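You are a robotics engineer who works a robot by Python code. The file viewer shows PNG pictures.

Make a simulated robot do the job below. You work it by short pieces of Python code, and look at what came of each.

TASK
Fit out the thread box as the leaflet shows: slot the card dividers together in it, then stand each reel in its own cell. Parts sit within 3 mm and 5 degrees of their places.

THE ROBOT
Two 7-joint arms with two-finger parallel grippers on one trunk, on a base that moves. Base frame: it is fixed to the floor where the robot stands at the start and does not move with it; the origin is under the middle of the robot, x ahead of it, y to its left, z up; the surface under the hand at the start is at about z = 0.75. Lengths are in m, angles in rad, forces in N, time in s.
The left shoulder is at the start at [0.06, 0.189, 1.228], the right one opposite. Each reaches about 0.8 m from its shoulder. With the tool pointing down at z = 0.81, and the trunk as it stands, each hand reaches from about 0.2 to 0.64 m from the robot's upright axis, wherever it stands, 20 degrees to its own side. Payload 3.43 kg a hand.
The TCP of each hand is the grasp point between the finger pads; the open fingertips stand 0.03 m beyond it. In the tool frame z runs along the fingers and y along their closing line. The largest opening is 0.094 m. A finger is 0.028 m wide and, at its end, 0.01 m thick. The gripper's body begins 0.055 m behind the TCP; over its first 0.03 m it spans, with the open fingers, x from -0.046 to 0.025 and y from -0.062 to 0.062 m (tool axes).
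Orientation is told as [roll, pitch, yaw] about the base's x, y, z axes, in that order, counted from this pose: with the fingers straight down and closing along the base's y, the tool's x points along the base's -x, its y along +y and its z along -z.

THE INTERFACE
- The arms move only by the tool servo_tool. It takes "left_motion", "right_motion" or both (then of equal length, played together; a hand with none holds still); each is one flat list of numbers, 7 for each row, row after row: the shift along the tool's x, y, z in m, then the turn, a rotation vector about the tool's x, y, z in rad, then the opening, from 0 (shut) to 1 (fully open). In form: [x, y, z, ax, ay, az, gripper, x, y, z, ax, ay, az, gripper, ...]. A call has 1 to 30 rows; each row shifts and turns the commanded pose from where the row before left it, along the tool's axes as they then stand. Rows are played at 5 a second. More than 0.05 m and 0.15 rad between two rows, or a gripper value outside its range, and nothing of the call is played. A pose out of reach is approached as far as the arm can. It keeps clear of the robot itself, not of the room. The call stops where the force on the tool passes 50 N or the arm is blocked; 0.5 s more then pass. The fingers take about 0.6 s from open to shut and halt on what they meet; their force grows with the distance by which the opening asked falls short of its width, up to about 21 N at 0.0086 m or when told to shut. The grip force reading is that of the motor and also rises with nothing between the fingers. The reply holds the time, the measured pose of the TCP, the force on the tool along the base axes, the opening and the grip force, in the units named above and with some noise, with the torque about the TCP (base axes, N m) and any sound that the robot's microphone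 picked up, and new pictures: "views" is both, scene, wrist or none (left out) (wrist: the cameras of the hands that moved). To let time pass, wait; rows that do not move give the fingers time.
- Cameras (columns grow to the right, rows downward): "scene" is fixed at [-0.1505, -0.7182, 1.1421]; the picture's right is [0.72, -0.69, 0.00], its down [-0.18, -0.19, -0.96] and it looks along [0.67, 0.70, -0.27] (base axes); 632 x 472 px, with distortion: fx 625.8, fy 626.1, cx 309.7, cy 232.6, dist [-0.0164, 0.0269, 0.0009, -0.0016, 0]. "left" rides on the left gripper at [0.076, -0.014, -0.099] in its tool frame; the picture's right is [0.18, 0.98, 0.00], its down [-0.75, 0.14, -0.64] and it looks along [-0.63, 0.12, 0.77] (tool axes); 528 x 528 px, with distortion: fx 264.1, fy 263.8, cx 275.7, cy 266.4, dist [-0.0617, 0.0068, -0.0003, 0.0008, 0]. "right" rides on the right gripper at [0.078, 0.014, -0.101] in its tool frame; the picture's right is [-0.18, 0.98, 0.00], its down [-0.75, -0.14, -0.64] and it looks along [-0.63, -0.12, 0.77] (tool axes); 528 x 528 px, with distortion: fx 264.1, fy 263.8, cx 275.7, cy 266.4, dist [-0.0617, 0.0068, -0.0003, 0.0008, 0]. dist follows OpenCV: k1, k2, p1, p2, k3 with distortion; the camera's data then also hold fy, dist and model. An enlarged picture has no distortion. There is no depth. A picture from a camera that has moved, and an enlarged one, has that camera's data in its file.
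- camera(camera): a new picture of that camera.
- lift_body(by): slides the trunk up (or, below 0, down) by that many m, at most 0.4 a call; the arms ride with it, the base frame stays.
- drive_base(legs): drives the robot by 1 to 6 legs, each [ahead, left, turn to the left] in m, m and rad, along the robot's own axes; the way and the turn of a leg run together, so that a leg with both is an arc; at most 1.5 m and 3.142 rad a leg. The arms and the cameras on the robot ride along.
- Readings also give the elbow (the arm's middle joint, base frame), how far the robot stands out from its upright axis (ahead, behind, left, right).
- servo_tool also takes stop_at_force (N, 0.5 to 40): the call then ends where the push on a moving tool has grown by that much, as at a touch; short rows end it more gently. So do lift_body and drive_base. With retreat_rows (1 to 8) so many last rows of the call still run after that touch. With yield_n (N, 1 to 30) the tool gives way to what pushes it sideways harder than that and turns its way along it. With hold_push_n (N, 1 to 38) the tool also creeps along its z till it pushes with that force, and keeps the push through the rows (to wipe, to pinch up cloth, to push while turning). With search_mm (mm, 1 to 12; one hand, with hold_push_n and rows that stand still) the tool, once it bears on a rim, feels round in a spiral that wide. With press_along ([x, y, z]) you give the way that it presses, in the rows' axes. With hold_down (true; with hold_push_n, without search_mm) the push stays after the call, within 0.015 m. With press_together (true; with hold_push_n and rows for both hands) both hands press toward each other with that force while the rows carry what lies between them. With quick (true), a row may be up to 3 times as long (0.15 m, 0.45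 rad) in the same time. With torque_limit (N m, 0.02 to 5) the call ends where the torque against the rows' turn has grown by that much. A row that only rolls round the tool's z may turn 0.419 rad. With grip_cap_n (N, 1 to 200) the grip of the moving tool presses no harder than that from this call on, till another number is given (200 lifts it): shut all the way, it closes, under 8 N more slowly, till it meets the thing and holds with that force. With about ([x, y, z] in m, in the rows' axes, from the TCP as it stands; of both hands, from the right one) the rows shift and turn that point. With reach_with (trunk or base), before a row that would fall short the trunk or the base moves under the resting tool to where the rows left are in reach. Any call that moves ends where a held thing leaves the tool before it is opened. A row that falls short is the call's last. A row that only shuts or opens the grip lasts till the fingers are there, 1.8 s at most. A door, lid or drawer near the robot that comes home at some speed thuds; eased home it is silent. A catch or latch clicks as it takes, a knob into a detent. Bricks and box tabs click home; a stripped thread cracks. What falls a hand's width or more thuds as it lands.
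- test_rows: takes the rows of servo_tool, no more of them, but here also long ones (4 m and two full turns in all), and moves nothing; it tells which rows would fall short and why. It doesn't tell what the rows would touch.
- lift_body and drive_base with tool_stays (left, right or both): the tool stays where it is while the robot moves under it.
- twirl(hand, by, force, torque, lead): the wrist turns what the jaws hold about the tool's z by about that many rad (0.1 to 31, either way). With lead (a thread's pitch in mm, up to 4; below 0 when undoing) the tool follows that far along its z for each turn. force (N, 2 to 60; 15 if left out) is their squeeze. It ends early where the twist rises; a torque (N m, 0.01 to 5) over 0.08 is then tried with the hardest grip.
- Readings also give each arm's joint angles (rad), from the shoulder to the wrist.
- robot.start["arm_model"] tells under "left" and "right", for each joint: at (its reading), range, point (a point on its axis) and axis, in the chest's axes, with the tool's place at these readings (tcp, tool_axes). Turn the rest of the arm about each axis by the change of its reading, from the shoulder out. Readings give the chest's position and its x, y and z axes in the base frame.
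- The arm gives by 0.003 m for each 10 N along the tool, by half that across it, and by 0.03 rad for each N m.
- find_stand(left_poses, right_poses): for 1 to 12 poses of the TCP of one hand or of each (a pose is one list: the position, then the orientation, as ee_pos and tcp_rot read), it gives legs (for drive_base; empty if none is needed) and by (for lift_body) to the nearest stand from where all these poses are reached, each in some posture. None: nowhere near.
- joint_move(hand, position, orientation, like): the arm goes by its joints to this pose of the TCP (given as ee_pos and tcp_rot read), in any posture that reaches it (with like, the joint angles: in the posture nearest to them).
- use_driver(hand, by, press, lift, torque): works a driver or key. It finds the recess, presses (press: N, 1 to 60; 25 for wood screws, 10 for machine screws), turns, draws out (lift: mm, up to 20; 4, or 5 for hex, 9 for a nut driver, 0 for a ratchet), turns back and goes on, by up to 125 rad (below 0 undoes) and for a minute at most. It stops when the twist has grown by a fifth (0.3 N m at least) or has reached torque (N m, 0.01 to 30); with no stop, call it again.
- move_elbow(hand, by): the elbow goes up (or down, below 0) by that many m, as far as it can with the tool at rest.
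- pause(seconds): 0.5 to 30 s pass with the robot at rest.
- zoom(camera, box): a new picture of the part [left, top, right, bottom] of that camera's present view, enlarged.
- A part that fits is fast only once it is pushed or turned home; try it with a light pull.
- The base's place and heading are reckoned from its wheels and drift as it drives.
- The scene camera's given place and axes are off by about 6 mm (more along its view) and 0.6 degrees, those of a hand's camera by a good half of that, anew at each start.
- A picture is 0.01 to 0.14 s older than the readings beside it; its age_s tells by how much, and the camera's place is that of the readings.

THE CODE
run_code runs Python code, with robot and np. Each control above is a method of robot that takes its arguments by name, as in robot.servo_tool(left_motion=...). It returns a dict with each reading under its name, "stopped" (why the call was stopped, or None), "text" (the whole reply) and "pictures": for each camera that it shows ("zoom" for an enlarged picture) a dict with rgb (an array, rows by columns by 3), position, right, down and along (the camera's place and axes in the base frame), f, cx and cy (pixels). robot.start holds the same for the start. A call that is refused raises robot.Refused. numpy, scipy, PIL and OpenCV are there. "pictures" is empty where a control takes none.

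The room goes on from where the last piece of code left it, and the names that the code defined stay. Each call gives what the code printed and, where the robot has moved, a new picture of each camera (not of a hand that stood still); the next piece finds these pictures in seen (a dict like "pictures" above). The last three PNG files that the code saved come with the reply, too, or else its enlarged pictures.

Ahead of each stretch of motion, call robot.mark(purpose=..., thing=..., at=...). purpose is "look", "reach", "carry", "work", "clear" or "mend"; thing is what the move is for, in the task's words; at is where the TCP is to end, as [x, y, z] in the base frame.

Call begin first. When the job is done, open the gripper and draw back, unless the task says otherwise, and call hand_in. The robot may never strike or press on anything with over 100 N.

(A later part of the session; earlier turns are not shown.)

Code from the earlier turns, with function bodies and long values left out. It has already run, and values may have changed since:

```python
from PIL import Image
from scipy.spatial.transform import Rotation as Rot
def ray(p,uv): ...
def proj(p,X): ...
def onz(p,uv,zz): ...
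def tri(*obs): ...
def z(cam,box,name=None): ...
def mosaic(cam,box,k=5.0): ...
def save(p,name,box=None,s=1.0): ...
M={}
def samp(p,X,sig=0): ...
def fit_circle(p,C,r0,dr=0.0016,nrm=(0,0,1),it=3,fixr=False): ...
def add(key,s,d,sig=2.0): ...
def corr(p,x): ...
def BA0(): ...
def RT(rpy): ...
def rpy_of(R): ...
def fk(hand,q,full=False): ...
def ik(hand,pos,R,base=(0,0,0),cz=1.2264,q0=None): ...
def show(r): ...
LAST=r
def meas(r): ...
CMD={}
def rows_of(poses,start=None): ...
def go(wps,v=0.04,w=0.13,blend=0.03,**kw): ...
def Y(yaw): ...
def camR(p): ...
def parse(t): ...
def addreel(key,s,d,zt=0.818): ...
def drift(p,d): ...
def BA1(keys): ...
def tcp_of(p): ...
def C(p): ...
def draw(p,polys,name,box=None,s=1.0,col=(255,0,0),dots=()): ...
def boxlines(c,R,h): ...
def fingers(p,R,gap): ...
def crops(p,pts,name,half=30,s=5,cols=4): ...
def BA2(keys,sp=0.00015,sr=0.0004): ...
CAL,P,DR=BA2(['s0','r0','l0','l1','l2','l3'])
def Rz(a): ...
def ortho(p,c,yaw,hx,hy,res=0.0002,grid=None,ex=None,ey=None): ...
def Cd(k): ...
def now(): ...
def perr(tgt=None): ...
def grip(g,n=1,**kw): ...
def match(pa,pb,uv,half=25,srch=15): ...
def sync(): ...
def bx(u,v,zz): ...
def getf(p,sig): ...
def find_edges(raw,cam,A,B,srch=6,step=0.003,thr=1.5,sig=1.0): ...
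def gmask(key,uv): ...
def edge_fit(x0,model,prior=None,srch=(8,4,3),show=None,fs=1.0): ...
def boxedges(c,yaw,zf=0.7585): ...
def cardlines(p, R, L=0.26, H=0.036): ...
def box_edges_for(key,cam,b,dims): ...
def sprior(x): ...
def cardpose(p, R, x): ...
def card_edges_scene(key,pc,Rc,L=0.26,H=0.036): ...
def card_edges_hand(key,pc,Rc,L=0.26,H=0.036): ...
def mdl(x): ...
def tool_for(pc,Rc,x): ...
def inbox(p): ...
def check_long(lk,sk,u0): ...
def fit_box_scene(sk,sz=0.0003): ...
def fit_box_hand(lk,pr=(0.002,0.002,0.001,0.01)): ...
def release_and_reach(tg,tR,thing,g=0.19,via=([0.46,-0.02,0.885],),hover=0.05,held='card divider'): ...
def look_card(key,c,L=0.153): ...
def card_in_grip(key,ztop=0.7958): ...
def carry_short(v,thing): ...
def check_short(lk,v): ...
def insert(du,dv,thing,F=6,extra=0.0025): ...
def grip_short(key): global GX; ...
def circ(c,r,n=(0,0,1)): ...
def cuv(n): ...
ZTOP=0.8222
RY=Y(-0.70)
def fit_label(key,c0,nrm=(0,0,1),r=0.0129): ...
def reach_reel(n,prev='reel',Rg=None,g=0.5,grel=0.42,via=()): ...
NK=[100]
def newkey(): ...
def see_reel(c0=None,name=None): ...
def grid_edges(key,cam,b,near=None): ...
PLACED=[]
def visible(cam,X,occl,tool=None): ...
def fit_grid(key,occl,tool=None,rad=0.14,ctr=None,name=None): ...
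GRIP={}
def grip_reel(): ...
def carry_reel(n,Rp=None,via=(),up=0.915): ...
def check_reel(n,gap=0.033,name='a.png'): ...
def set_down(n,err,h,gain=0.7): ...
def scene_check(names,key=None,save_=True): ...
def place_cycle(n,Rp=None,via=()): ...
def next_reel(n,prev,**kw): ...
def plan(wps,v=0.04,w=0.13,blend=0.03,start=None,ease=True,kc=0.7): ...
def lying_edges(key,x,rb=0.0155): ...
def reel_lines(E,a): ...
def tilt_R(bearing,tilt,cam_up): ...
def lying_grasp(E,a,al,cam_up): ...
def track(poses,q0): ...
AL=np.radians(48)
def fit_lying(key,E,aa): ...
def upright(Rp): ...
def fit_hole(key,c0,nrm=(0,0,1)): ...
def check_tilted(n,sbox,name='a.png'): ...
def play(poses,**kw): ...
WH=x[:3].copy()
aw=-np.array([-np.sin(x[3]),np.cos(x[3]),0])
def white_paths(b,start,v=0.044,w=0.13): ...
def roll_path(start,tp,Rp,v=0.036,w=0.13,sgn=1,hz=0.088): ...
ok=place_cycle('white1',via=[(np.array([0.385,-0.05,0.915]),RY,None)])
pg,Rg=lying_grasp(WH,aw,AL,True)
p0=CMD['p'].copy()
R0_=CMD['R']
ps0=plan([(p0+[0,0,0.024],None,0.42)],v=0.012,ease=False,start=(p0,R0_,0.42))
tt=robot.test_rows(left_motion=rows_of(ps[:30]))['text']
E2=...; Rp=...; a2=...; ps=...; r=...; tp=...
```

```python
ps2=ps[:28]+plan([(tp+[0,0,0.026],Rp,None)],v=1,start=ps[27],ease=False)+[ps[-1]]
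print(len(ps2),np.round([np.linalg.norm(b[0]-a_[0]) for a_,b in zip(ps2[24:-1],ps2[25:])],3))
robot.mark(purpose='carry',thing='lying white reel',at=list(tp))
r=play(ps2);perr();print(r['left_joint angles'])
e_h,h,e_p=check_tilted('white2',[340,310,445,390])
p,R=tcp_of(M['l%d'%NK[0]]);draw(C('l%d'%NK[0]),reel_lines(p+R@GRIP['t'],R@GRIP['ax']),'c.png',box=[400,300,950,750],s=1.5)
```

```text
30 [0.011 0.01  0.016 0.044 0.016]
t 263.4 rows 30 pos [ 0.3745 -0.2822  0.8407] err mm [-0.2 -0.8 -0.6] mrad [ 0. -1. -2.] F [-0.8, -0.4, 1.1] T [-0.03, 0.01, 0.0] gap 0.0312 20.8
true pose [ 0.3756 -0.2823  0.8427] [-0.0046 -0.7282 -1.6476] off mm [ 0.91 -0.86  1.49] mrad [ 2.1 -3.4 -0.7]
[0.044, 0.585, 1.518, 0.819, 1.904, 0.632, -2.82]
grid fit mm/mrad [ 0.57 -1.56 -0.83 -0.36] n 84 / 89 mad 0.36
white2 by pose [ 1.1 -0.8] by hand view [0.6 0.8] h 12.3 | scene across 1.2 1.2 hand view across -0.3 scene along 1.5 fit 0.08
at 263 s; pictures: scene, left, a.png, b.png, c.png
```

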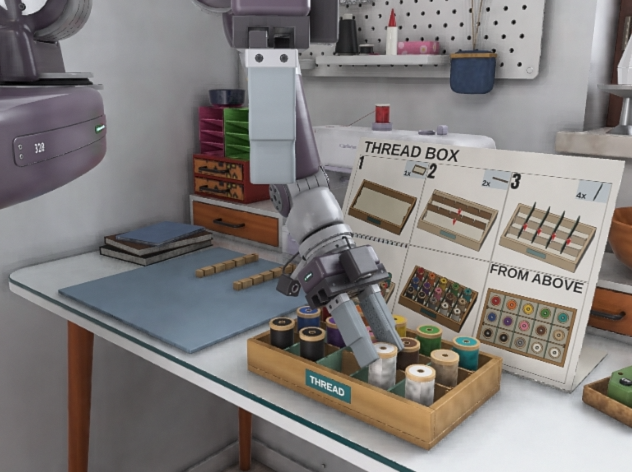

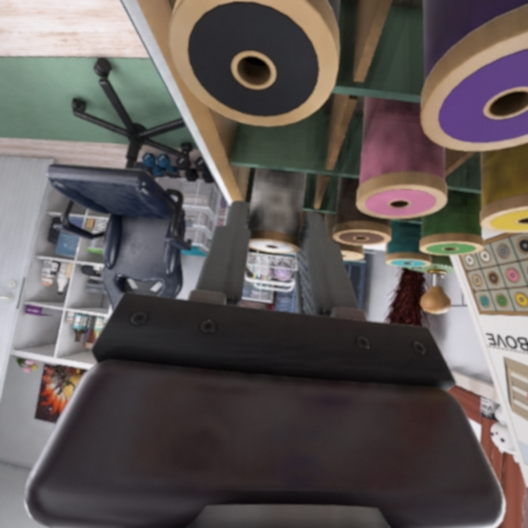

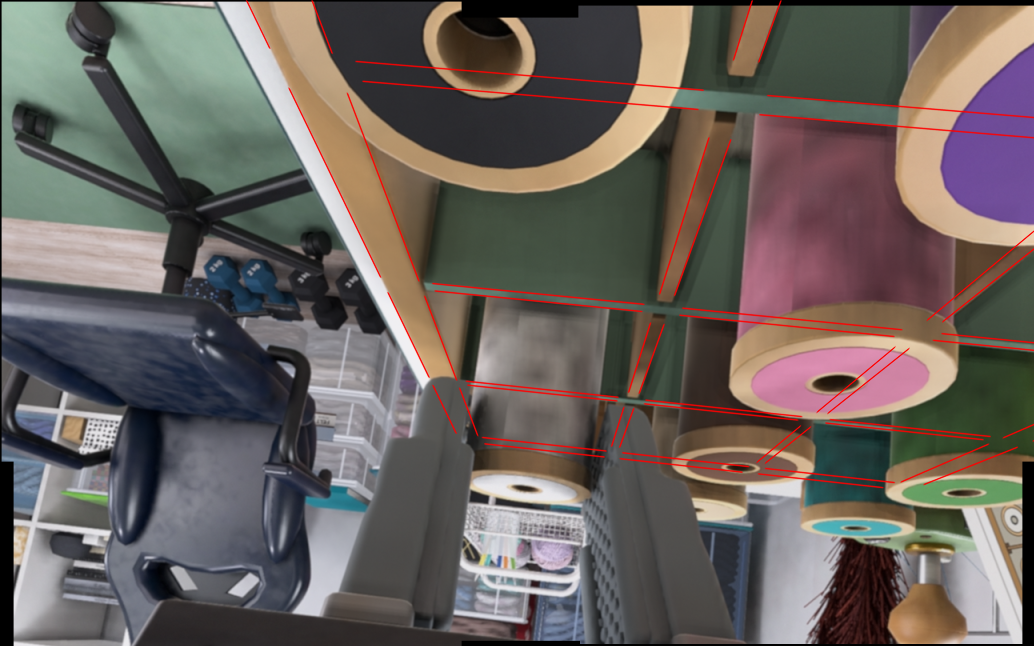

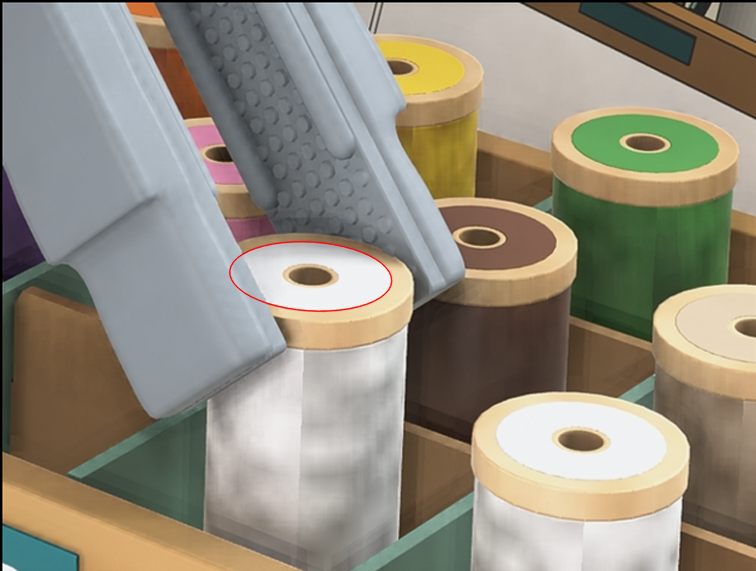

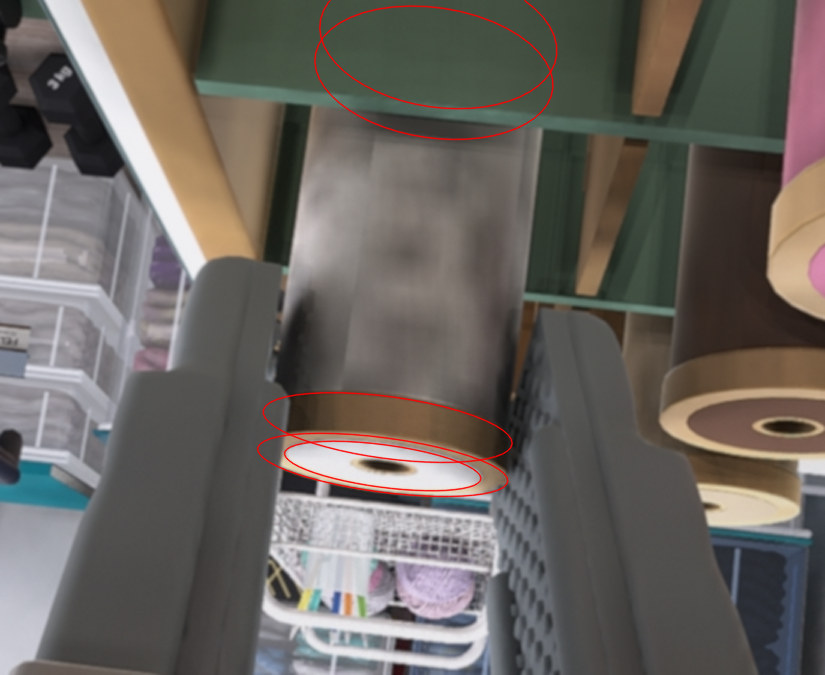

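```python
r=set_down('white2',np.array([0.0007,-0.0010]),0.0115,gain=0.5);perr()
e_h,h,e_p=check_tilted('white2',[340,310,445,390])
```

```text
t 264.8 rows 4 pos [ 0.3754 -0.2817  0.8304] err mm [ 1.1 -0.7  4.6] mrad [ 0.  0. -1.] F [-0.3, 0.1, 0.0] T [0.02, -0.02, 0.01] gap 0.0312 20.8
    ["stopped in row 4 (left hand): the force on the tool changed by as much as was asked; the commanded pose now lies on the row's line, as far along as the tool got"]
true pose [ 0.3753 -0.2824  0.8317] [-0.0108 -0.7277 -1.6448] off mm [ 1.04 -1.42  1.32] mrad [ 2.9  1.2 -1.9]
grid fit mm/mrad [ 0.26 -1.39 -0.29 -1.19] n 57 / 64 mad 0.45
white2 by pose [ 0.5 -0.8] by hand view [0.4 0.6] h 0.7 | scene across 0.5 0.5 hand view across -0.2 scene along 1.5 fit 0.08
at 265 s; pictures: scene, left, a.png, b.png
```

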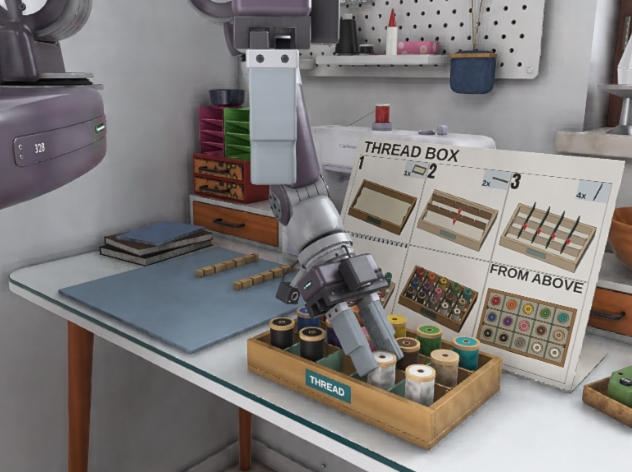

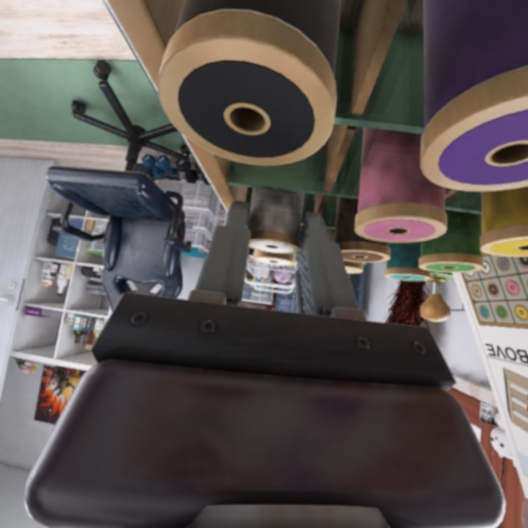

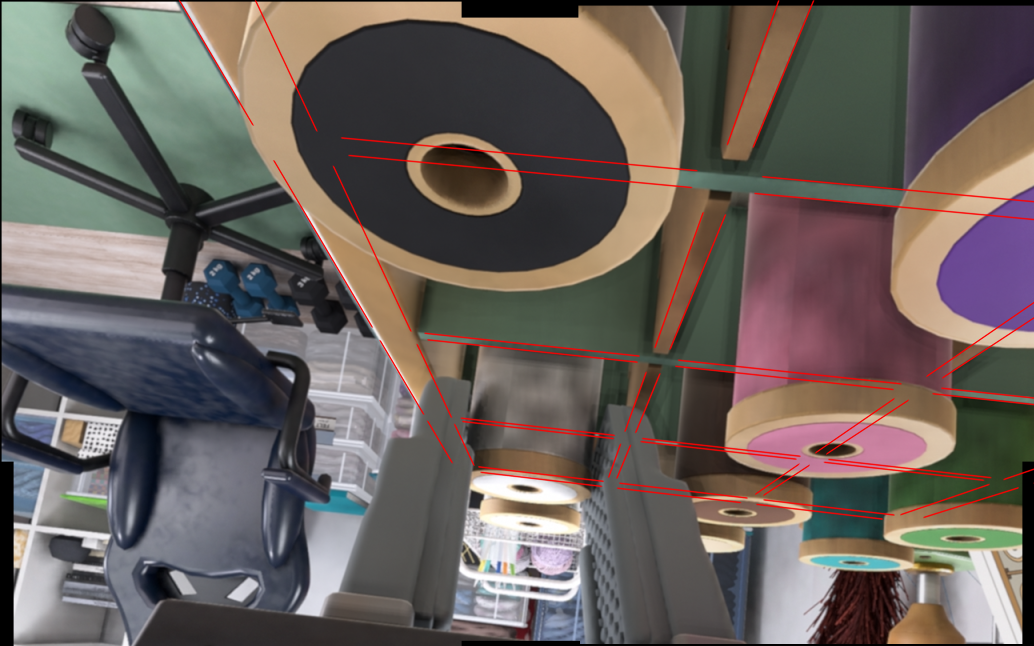

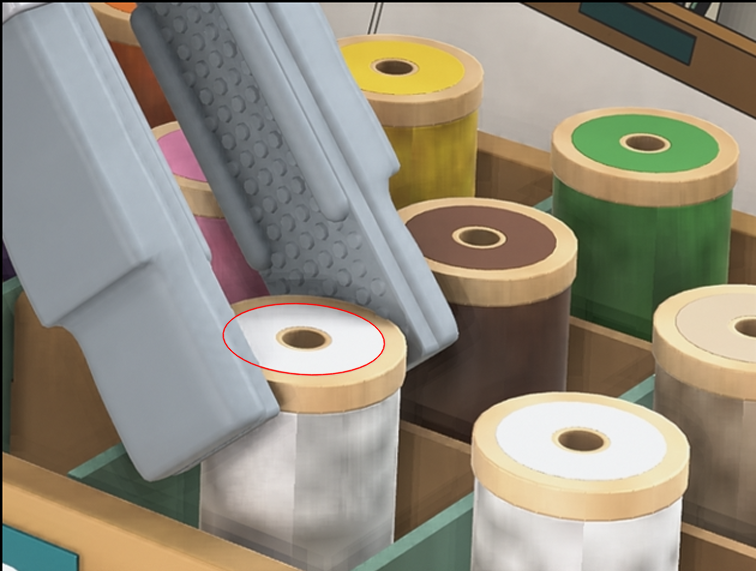

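```python
PLACED.append('white2')
LA,LB=P['lf_BL'],P['lf_TL'];ey=Rz(0.082)[:,1];eu=(LB-LA)/np.linalg.norm(LB-LA);Lh=np.linalg.norm(LB-LA)
def boxpts(lo,hi,n=6):
    g=np.meshgrid(*[np.linspace(a_,b_,n) for a_,b_ in zip(lo,hi)]);return np.stack(g,-1).reshape(-1,3)
HP=np.vstack([boxpts([-0.014,-0.042,-0.055],[0.014,0.042,0.03]),boxpts([-0.025,-0.066,-0.12],[0.025,0.066,-0.055]),boxpts([-0.048,-0.03,-0.125],[0.0,0.03,-0.055]),boxpts([0.055,-0.04,-0.135],[0.11,0.015,-0.08]),boxpts([-0.05,-0.05,-0.26],[0.05,0.05,-0.125])])
def leaf_clear(p,R,extra=None):
    X=p+(HP if extra is None else np.vstack([HP,extra]))@R.T-LA
    a_=np.clip(X@eu,0,Lh);b_=np.clip(X@ey,-0.41,0);return np.linalg.norm(X-a_[:,None]*eu-b_[:,None]*ey,axis=1).min()
LG=np.radians(23)
Rgr=tilt_R(0.082-np.pi/2,LG,False)
Eg=P['reel_grey'];pgr=Eg+[0,0,-0.0140]-Rgr[:,2]*0.03
p0=CMD['p'].copy();R0_=CMD['R']
ps0=plan([(p0+[0,0,0.026],None,0.42)],v=0.013,ease=False,start=(p0,R0_,0.42))
ps=ps0+plan([(np.r_[p0[:2],0.895],None,None),([0.47,0.0,0.895],Rgr,0.5),(np.r_[pgr[0]-0.01,pgr[1]+0.012,0.89],Rgr,0.5),(pgr+[0,0.002,0.036],Rgr,0.5)],v=0.042,blend=0.035,start=ps0[-1],ease=False)
ps+=plan([(pgr+[0,0,0.024],Rgr,0.5)],v=0.012,start=ps[-1],ease=False)
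print(pgr,len(ps),np.round([leaf_clear(p_,R_) for p_,R_,g in ps],3),leaf_clear(pgr,Rgr))
tpg=bx(*cuv('grey'),ZTOP)+(pgr-Eg)
pc_=plan([(pgr,None,None),(pgr+[0,0.004,0.085],None,None),([0.48,0.03,0.917],None,None),(np.r_[tpg[:2],0.917],None,None),(tpg-[0,0,0.004],None,None)],v=0.08,blend=0.018,start=ps[-1],kc=0.2,ease=False)
print(np.round([leaf_clear(p_,R_) for p_,R_,g in pc_],3))
print(len(ps+pc_),robot.test_rows(left_motion=rows_of(ps[1::2]+pc_))['text'])
print(track(ps[1::2]+pc_,LAST['left_joint angles']).round(2))
```

```text
[0.5999 0.0281 0.8335] 18 [0.149 0.154 0.164 0.163 0.153 0.14  0.127 0.113 0.098 0.083 0.07  0.05  0.024 0.028 0.03  0.023 0.022 0.021] 0.020996497534124397
[0.022 0.026 0.035 0.076 0.101 0.134 0.167 0.183 0.156]
27 every row is in reach
[[ 0.04  0.53  1.53  0.86  1.9   0.63 -2.8   0.    0.  ]
 [ 0.08  0.35  1.52  1.03  1.83  0.62 -2.76  0.    0.  ]
 [ 0.29  0.29  1.49  1.16  1.66  0.58 -2.77  0.    0.  ]
 [ 0.52  0.29  1.41  1.25  1.44  0.53 -2.75  0.    0.  ]
 [ 0.74  0.36  1.27  1.31  1.19  0.48 -2.68  0.    0.  ]
 [ 0.85  0.49  1.1   1.28  0.97  0.49 -2.54  0.    0.  ]
 [ 0.88  0.75  0.85  1.09  0.73  0.62 -2.3   0.    0.  ]
 [ 0.86  0.94  0.73  0.95  0.68  0.67 -2.21  0.    0.  ]
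 [ 0.86  0.98  0.73  0.92  0.69  0.66 -2.22  0.    0.  ]
 [ 0.86  1.01  0.72  0.9   0.69  0.66 -2.22  0.    0.  ]
 [ 0.87  0.79  0.75  1.05  0.65  0.69 -2.19  0.    0.  ]
 [ 0.89  0.57  0.94  1.24  0.78  0.59 -2.37  0.    0.  ]
 [ 0.89  0.36  1.14  1.36  0.94  0.5  -2.55  0.    0.  ]
 [ 0.68  0.22  1.3   1.39  1.17  0.44 -2.58  0.    0.  ]
 [ 0.41  0.11  1.43  1.38  1.39  0.38 -2.54  0.    0.  ]
 [ 0.13  0.08  1.47  1.33  1.57  0.31 -2.44  0.    0.  ]
 [-0.04  0.15  1.49  1.23  1.67  0.27 -2.37  0.    0.  ]
 [-0.04  0.41  1.63  0.86  1.8   0.27 -2.5   0.    0.  ]]
at 265 s; pictures: scene
```

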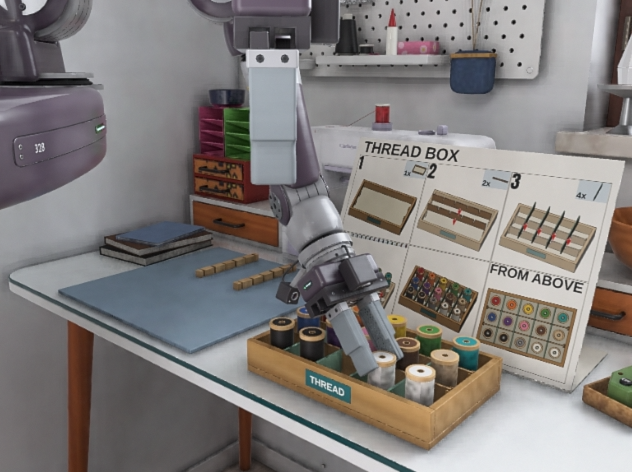

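```python
ps=ps0+plan([(np.r_[p0[:2],0.895],None,None),([0.475,0.02,0.895],Rgr,0.5),(np.r_[pgr[0]-0.004,pgr[1]+0.014,0.89],Rgr,0.5),(pgr+[0,0.003,0.036],Rgr,0.5)],v=0.042,blend=0.035,start=ps0[-1],ease=False)
ps+=plan([(pgr+[0,0.001,0.024],Rgr,0.5)],v=0.012,start=ps[-1],ease=False)
print(np.round([leaf_clear(p_,R_) for p_,R_,g in ps],3))
robot.mark(purpose='clear',thing='white reel',at=list(p0+[0,0,0.04]))
play([(p0,R0_,0.42)],quiet=True)
robot.mark(purpose='reach',thing='grey reel',at=list(pgr))
r=play(ps);p,R=perr();print(r['left_joint angles'])
k=newkey();M[k]=mosaic('left',[190,140,370,310],4)
c,c3,rr,e=fit_label(k,Eg);print('grey',c3-Eg,rr,e,'hand minus reel',(p-c3-(pgr-Eg))*1000)
draw(C(k),[circ(c3,0.0129)],'a.png')
scene_check(['white2','brown','white1','black2'])
a_=z('scene',[265,170,385,300],'c.png')
```

```text
[0.149 0.154 0.164 0.164 0.155 0.142 0.129 0.116 0.103 0.088 0.075 0.064 0.047 0.03  0.033 0.032 0.024 0.023 0.022]
t 269.6 rows 19 pos [0.6033 0.0283 0.8582] err mm [ 3.4 -0.8  0.7] mrad [-1.  1.  0.] F [0.1, -0.1, 0.2] T [-0.04, 0.03, 0.04] gap 0.0473 0.0
true pose [0.601  0.0285 0.8583] [-0.0004 -0.4012 -1.4873] off mm [ 1.03 -0.69  0.71] mrad [0.2 0.4 1.4]
[0.86, 0.962, 0.757, 0.892, 0.674, 0.675, -2.204]
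grey [-0.002   0.0018  0.0003] 0.012941681536936039 2.8670092861361597e-05 hand minus reel [ 3.0429 -1.4583 24.3715]
s163 box shift mm/mrad [ 0.25 -0.14  0.    3.7 ]
   white2 uv err [1.1 0.3] across 0.3 along 1.1 r 12.86 fit 0.06
   brown uv err [-0.1  0.3] across -0.3 along 0.0 r 12.94 fit 0.05
   white1 uv err [0.6 1.4] across -0.9 along 1.2 r 12.86 fit 0.05
   black2 uv err [0.8 1.4] across -0.5 along 1.5 r 12.91 fit 0.03
at 270 s; pictures: scene, left, a.png, b.png, c.png
```

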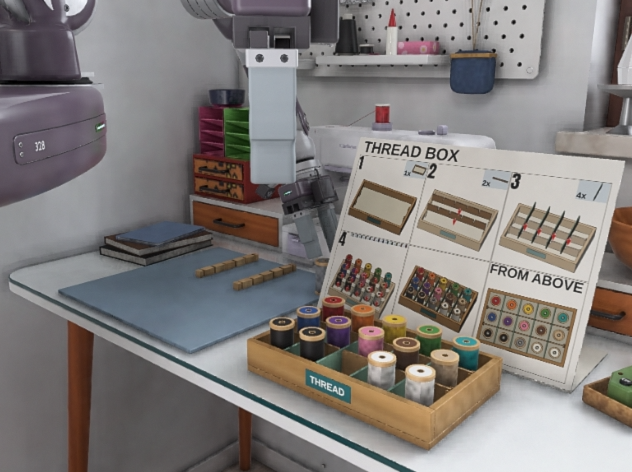

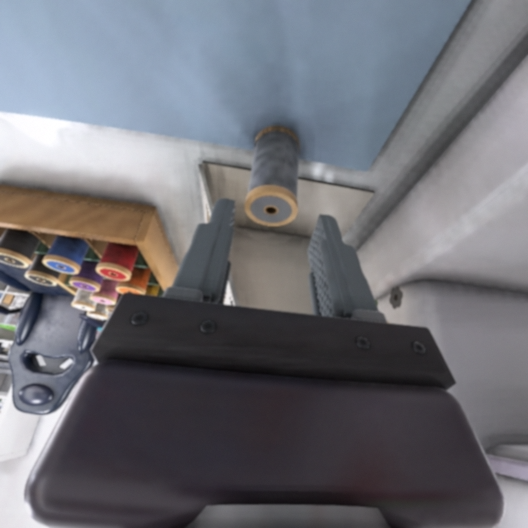

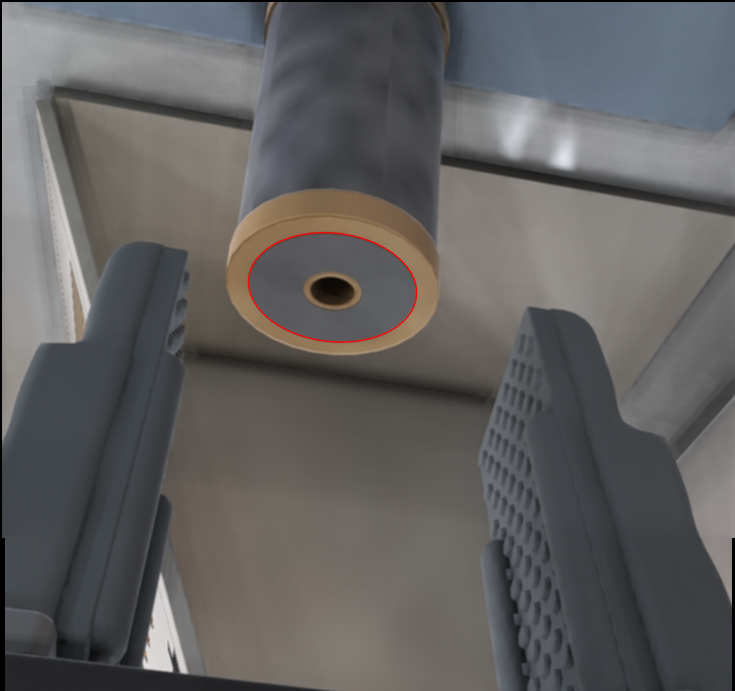

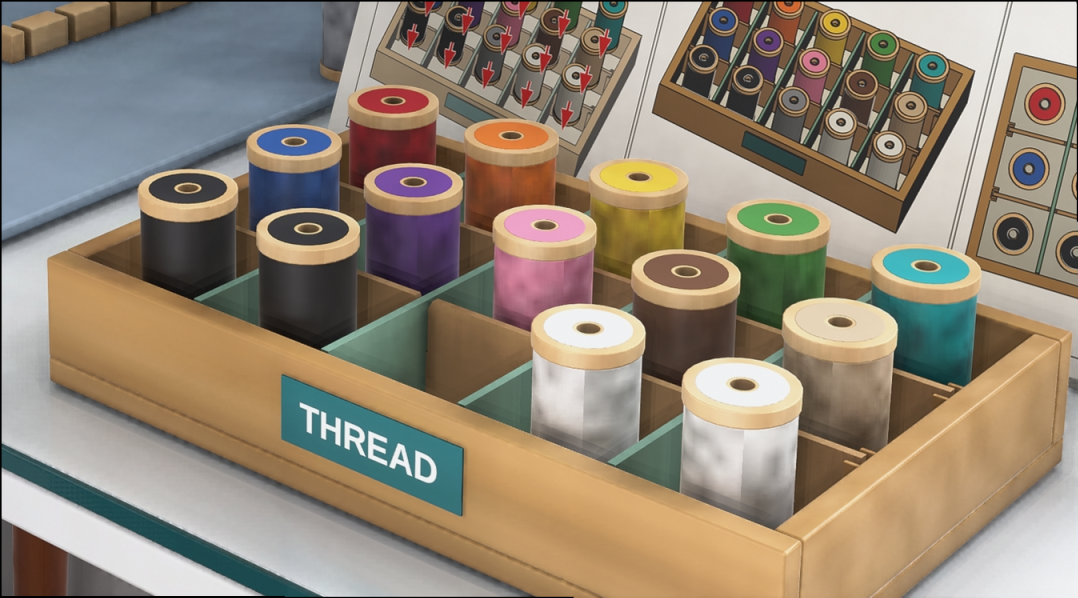

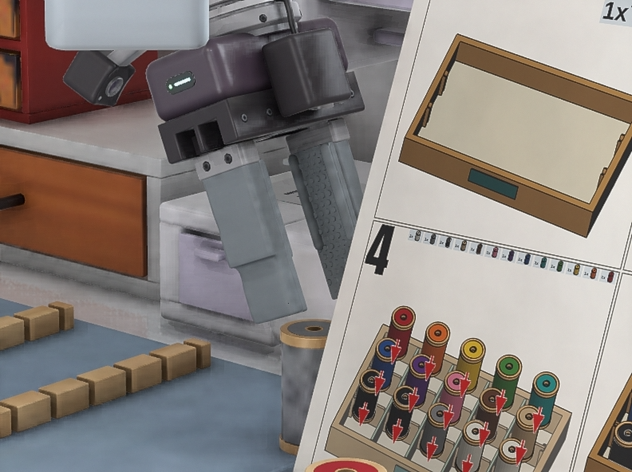

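```python
tg=CMD['p']+[-0.0022,0.0012,-0.024]
r=go([(tg+[0,0,0.016],None,None),(tg,None,None)],v=0.008,blend=0.003,stop_at_force=4)
p,R=perr()
t_,e=see_reel(c3)
if not r['stopped'] and abs(t_[1])<0.0025:
    r=grip(0.0);p,R=now()
    GRIP['t'],e=see_reel(p+R@np.r_[t_[0],0,t_[2]]);GRIP['ax']=R.T@[0,0,-1.];GRIP['ax'][1]=0;print(GRIP)
    Rp=upright(Rgr);tp=bx(*cuv('grey'),ZTOP)-Rp@GRIP['t'];p0=CMD['p'].copy()
    ps=plan([(p0+[0,0.001,0.012],None,None)],v=0.013,ease=False)
    ps+=plan([(p0+[0,0.006,0.085],None,None),([0.475,0.03,0.918],Rp,None),(np.r_[tp[:2],0.918],Rp,None),(tp+[0,0,0.032],Rp,None)],v=0.04,blend=0.018,start=ps[-1],ease=False)
    ps+=plan([(tp+[0,0,0.008],Rp,None)],v=0.012,start=ps[-1],ease=False)
    ex=np.array([GRIP['t']+GRIP['ax']*s+d for s in(0,0.03,0.06) for d in np.vstack([np.eye(3),-np.eye(3)])*0.0165])
    cl=[leaf_clear(p_,R_,ex) for p_,R_,g in ps];print(len(ps),np.round(cl,3))
    if min(cl)>0.012 and 0.029<r['left_finger_gap']<0.035:
        robot.mark(purpose='carry',thing='grey reel',at=list(tp))
        r=play(ps);perr();print(r['left_joint angles'])
        err,h=check_reel('grey')
        e_h,h2,e_p=check_tilted('grey',[305,300,410,380],name='c.png')
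```

```text
t 271.1 rows 5 pos [0.6006 0.0296 0.8338] err mm [ 2.9 -0.7  0.3] mrad [-1.  1.  0.] F [-0.8, 0.7, -0.5] T [0.03, -0.01, 0.02] gap 0.0473 0.2
true pose [0.5991 0.0285 0.8333] [-0.0004 -0.4017 -1.4898] off mm [ 1.36 -1.88 -0.24] mrad [-0.3  0.3 -1.2]
reel top in tool mm [-5.2 -0.3 16.8] r 0.01284 fit 0.03 world [0.5997 0.0171 0.8199]
t 271.9 rows 1 pos [0.601  0.0292 0.8337] err mm [ 3.3 -1.1  0.2] mrad [-1.  2.  1.] F [0.4, 1.2, 0.6] T [-0.07, -0.04, 0.03] gap 0.0317 20.9
reel top in tool mm [-5.3 -0.1 16.9] r 0.01288 fit 0.06 world [0.6003 0.0165 0.8197]
{'t': array([-0.0053, -0.0001,  0.0169]), 'ax': array([0.3918, 0.    , 0.9201]), 'tp': array([ 0.378 , -0.3531,  0.8357])}
19 [0.025 0.026 0.027 0.028 0.031 0.052 0.074 0.083 0.093 0.109 0.126 0.142 0.159 0.175 0.184 0.183 0.169 0.164 0.16 ]
t 276.2 rows 19 pos [ 0.3684 -0.2393  0.844 ] err mm [ 0.7 -3.9  0.3] mrad [-0. -2. -0.] F [-0.5, 0.1, -0.5] T [-0.02, 0.0, -0.01] gap 0.0317 21.2
true pose [ 0.3681 -0.2378  0.8443] [ 0.0016 -0.4009 -1.4901] off mm [ 0.33 -2.41  0.65] mrad [ 1.8 -1.3 -0.7]
[-0.042, 0.353, 1.569, 0.99, 1.838, 0.276, -2.546]
grid fit mm/mrad [ 0.23 -0.49 -0.98 -0.54] n 92 / 114 mad 0.41
grey in tool [-5.3 -0.2 16.9] fit 0.05 top err [-0.1 -1.9] bottom err [-0.1 -1.8] above floor 9.7
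grid fit mm/mrad [ 0.26 -0.53 -1.   -0.04] n 82 / 101 mad 0.38
grey by pose [ 0.2 -2.3] by hand view [ 0.  -1.8] h 9.6 | scene across 1.7 1.8 hand view across 1.4 scene along 0.8 fit 0.12
at 276 s; pictures: scene, left, a.png, c.png, b.png
```

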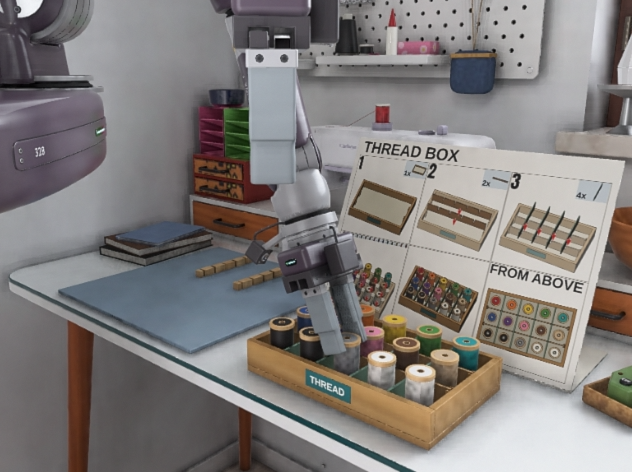

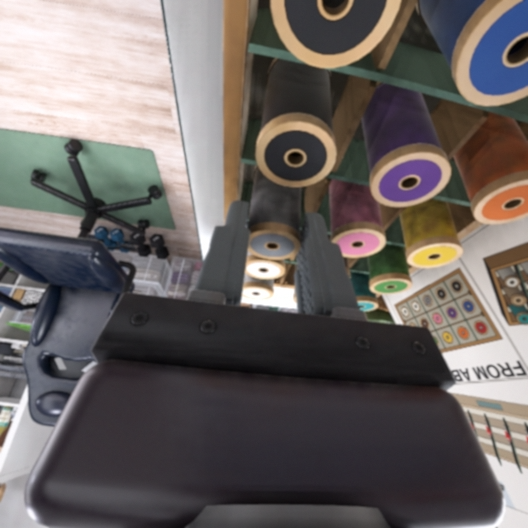

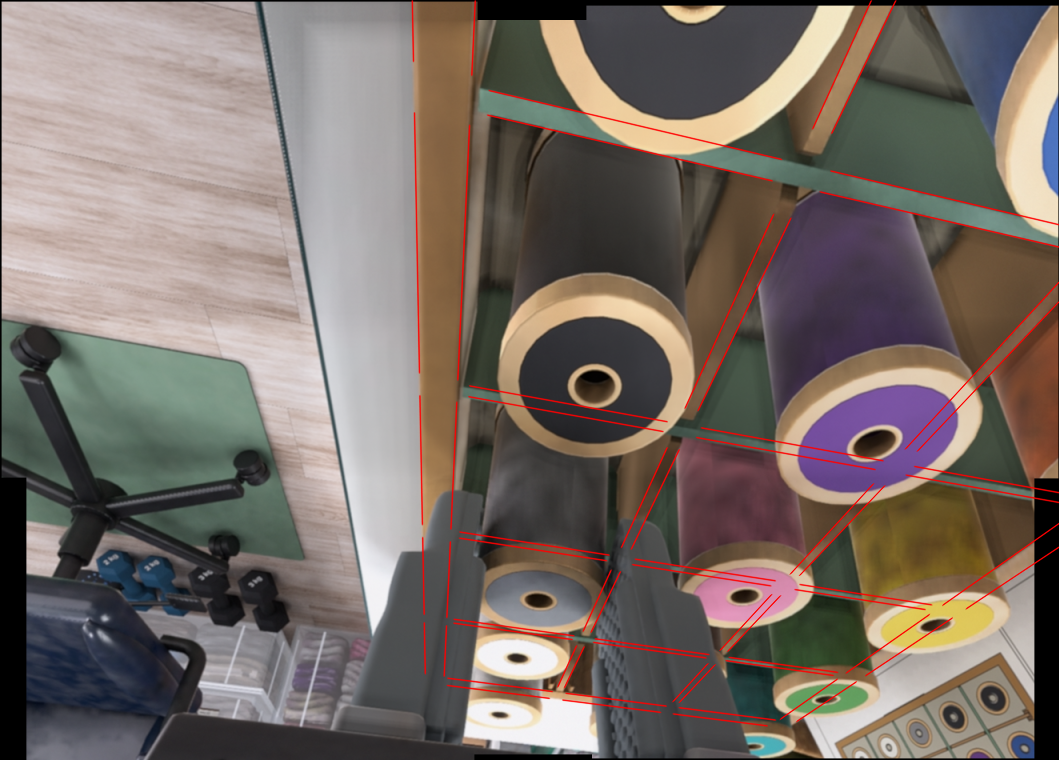

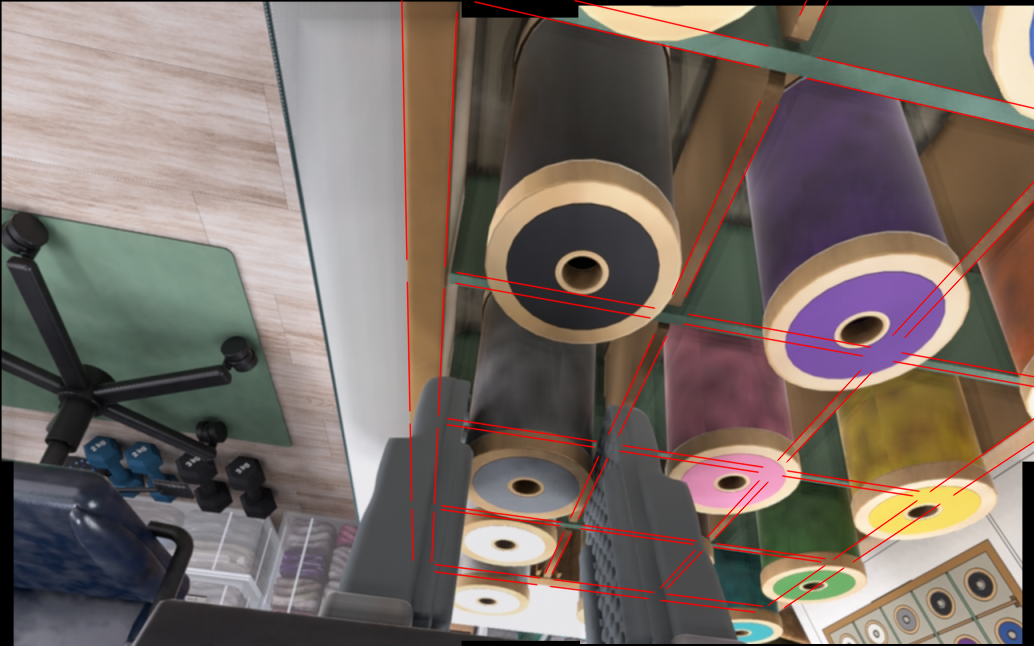

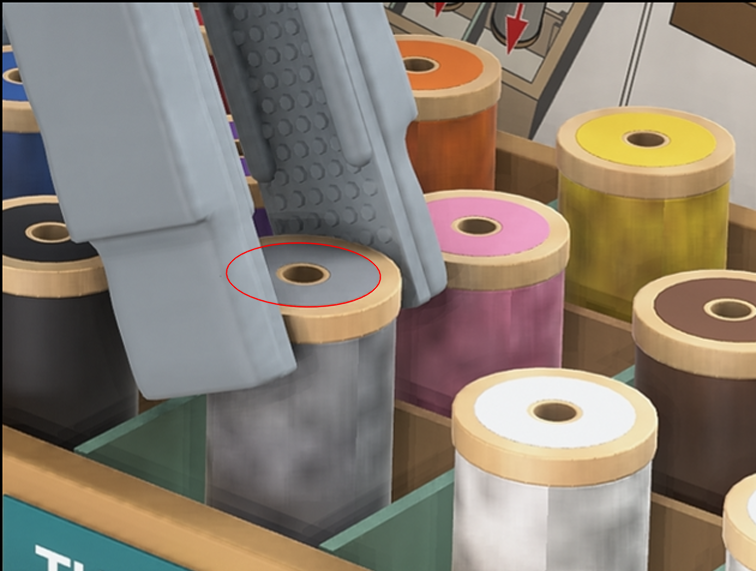

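```python
r=set_down('grey',np.array([0,-0.0019]),0.0097,gain=0.5);perr()
err,h=check_reel('grey')
e_h,h2,e_p=check_tilted('grey',[305,300,410,380],name=None)
```

```text
t 277.6 rows 4 pos [ 0.3682 -0.2368  0.8343] err mm [ 0.6 -2.4  4.3] mrad [-0. -2. -0.] F [-0.5, -0.2, -0.1] T [-0.01, -0.04, -0.03] gap 0.0317 20.6
    ["stopped in row 4 (left hand): the force on the tool changed by as much as was asked; the commanded pose now lies on the row's line, as far along as the tool got"]
true pose [ 0.367  -0.2368  0.8356] [ 0.0013 -0.403  -1.4901] off mm [-0.6  -2.39  1.27] mrad [-0.4 -1.2 -0.8]
grid fit mm/mrad [-0.51 -0.19 -0.96 -0.1 ] n 77 / 93 mad 0.39
grey in tool [-5.3 -0.2 16.9] fit 0.03 top err [-0.4 -1.2] bottom err [-0.3 -1.3] above floor 0.9
grid fit mm/mrad [-0.52 -0.2  -0.99  0.06] n 74 / 88 mad 0.45
grey by pose [-0.7 -1.4] by hand view [-0.2 -1.3] h 0.9 | scene across 1.3 1.4 hand view across 0.9 scene along 0.8 fit 0.15
at 278 s; pictures: scene, left, a.png, b.png
```

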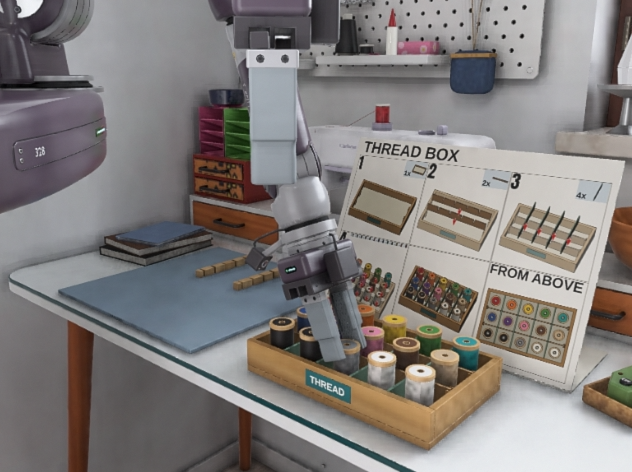

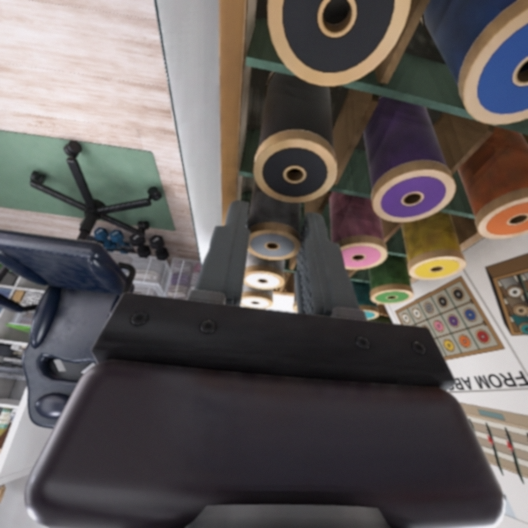

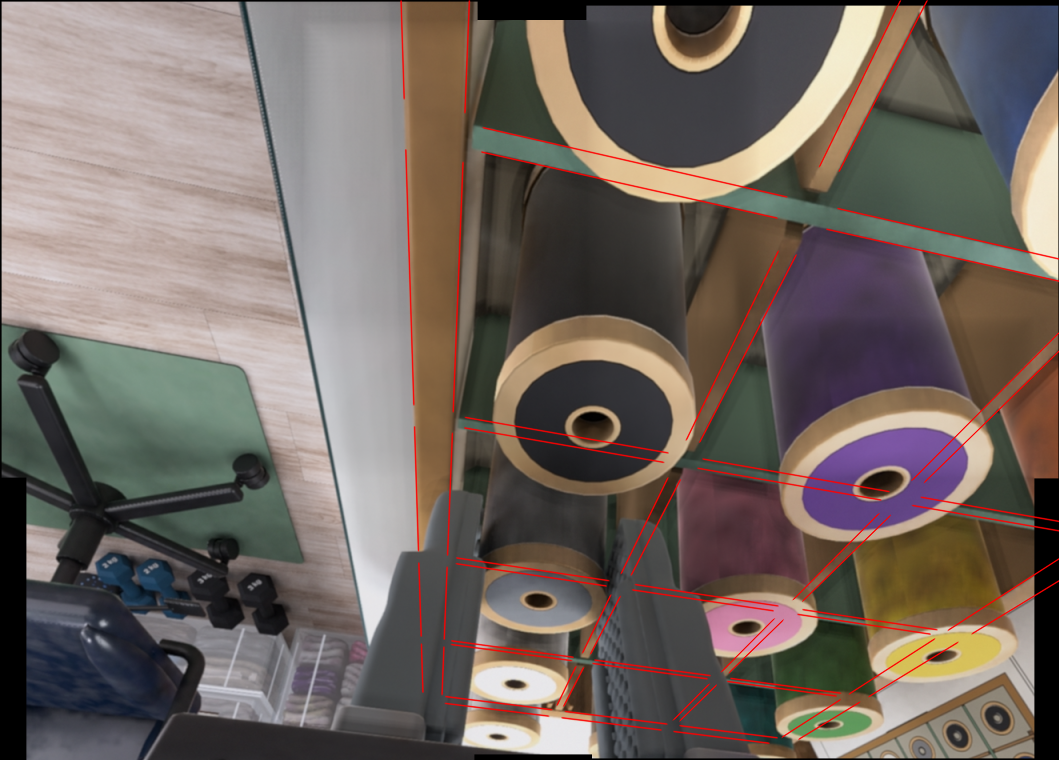

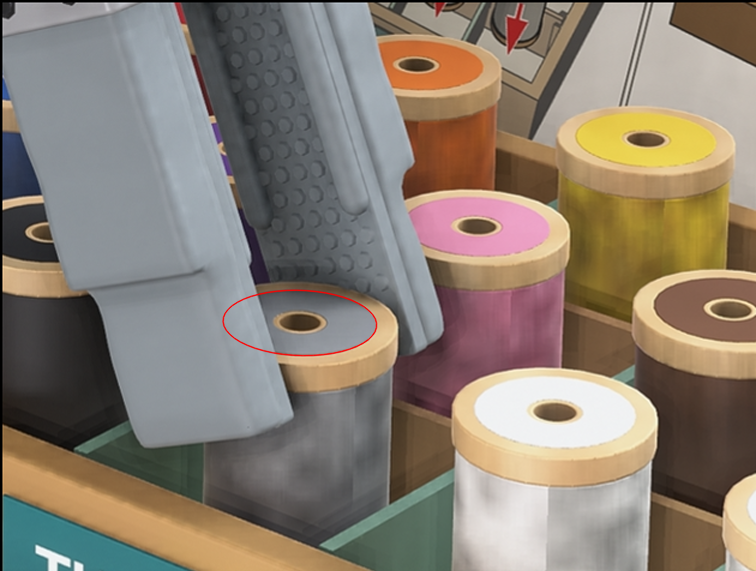

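```python
PLACED.append('grey')
p0=CMD['p'].copy();R0_=CMD['R'];fin=np.array([0.44,-0.21,1.0])
robot.mark(purpose='clear',thing='grey reel',at=list(fin))
ps0=plan([(p0+[0,0,0.026],None,0.42)],v=0.013,ease=False,start=(p0,R0_,0.42))
ps=ps0+plan([(np.r_[p0[:2],0.895],None,None),(fin,Y(0.08),1.0)],v=0.04,blend=0.02,start=ps0[-1])
tt=robot.test_rows(left_motion=rows_of(ps))['text'];print(len(ps),tt)
if 'every row' in tt:
    play([(p0,R0_,0.42)],quiet=True)
    r=play(ps);p,R=perr()
    k=newkey();M[k]=mosaic('left',[90,20,470,300],4);KF=k
    occ=[bx(*cuv(m),ZTOP) for m in PLACED]
    b=fit_grid(k,occ,(p,R,0.094));cam=C(k)
    for n in PLACED:
        c0=np.r_[b[:2],0]+Rz(b[3])@np.r_[cuv(n),0]+[0,0,b[2]+0.0238]
        c,c3,rr,e=fit_label(k,c0)
        print(f'{n:7s}',((Rz(b[3]).T@(c-c0))[:2]*1000).round(1),'r',round(rr*1000,2),'fit',round(e*1000,2))
    Image.fromarray(ortho(cam,np.r_[b[:2],b[2]+0.0238],b[3],0.1,0.15,res=0.00025)).save('a.png')
    scene_check(PLACED,key='sF')
```

```text
17 every row is in reach
t 283.3 rows 17 pos [ 0.4414 -0.2112  1.0014] err mm [ 1.4 -1.2  1.4] mrad [ 0. -3. -4.] F [-0.4, 0.3, 0.9] T [0.01, -0.03, -0.01] gap 0.0913 0.0
true pose [ 0.4412 -0.2116  1.0011] [ 0.0005 -0.0041  0.076 ] off mm [ 1.21 -1.61  1.12] mrad [ 0.8 -4.1 -4. ]
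grid fit mm/mrad [ 1.   -0.35 -0.62 -0.53] n 408 / 492 mad 0.48
green   [-0.2 -0.6] r 12.89 fit 0.03
black2  [0.3 1.1] r 12.81 fit 0.03
orange  [1.4 0.6] r 12.9 fit 0.03
pink    [-0.9 -0.4] r 12.93 fit 0.03
purple  [-0.8 -0.1] r 12.84 fit 0.03
brown   [-0.7 -0.2] r 12.87 fit 0.03
teal    [-1.5 -0.2] r 12.85 fit 0.03
black1  [-1.1 -0.8] r 12.8 fit 0.03
tan     [-0.8  0.3] r 12.97 fit 0.06
yellow  [-0.5 -0.6] r 12.92 fit 0.03
red     [ 0.6 -0.3] r 12.83 fit 0.03
blue    [0.  0.2] r 12.82 fit 0.03
white1  [-0.4  0.8] r 12.89 fit 0.03
white2  [ 0.3 -0.3] r 12.89 fit 0.03
grey    [ 0.  -1.9] r 12.9 fit 0.03
sF box shift mm/mrad [ 0.2  -0.15  0.    3.22]
   green uv err [ 0.2 -0.2] across 0.3 along 0.0 r 12.97 fit 0.06
   black2 uv err [0.8 1.4] across -0.5 along 1.5 r 12.91 fit 0.03
   orange uv err [1.6 0.6] across 0.4 along 1.6 r 12.97 fit 0.06
   pink uv err [-0.4 -0.1] across -0.1 along -0.4 r 13.02 fit 0.08
   purple uv err [-0.4  0.2] across -0.4 along -0.2 r 12.92 fit 0.05
   brown uv err [-0.1  0.3] across -0.3 along 0.0 r 12.94 fit 0.05
   teal uv err [-1.   0.3] across -0.7 along -0.7 r 12.93 fit 0.03
   black1 uv err [-0.8 -0.6] across -0.2 along -1.0 r 12.87 fit 0.05
   tan uv err [0.1 0.9] across -0.8 along 0.5 r 12.93 fit 0.2
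   yellow uv err [-0.3 -0.3] across 0.1 along -0.4 r 12.99 fit 0.08
   red uv err [ 0.7 -0.3] across 0.7 along 0.3 r 12.9 fit 0.06
   blue uv err [0.2 0.3] across -0.1 along 0.4 r 12.89 fit 0.05
   white1 uv err [0.6 1.4] across -0.9 along 1.2 r 12.87 fit 0.05
   white2 uv err [1.1 0.3] across 0.3 along 1.1 r 12.87 fit 0.06
   grey uv err [ 0.5 -1.6] across 1.6 along -0.5 r 12.99 fit 0.05
at 283 s; pictures: scene, left, a.png, b.png
```

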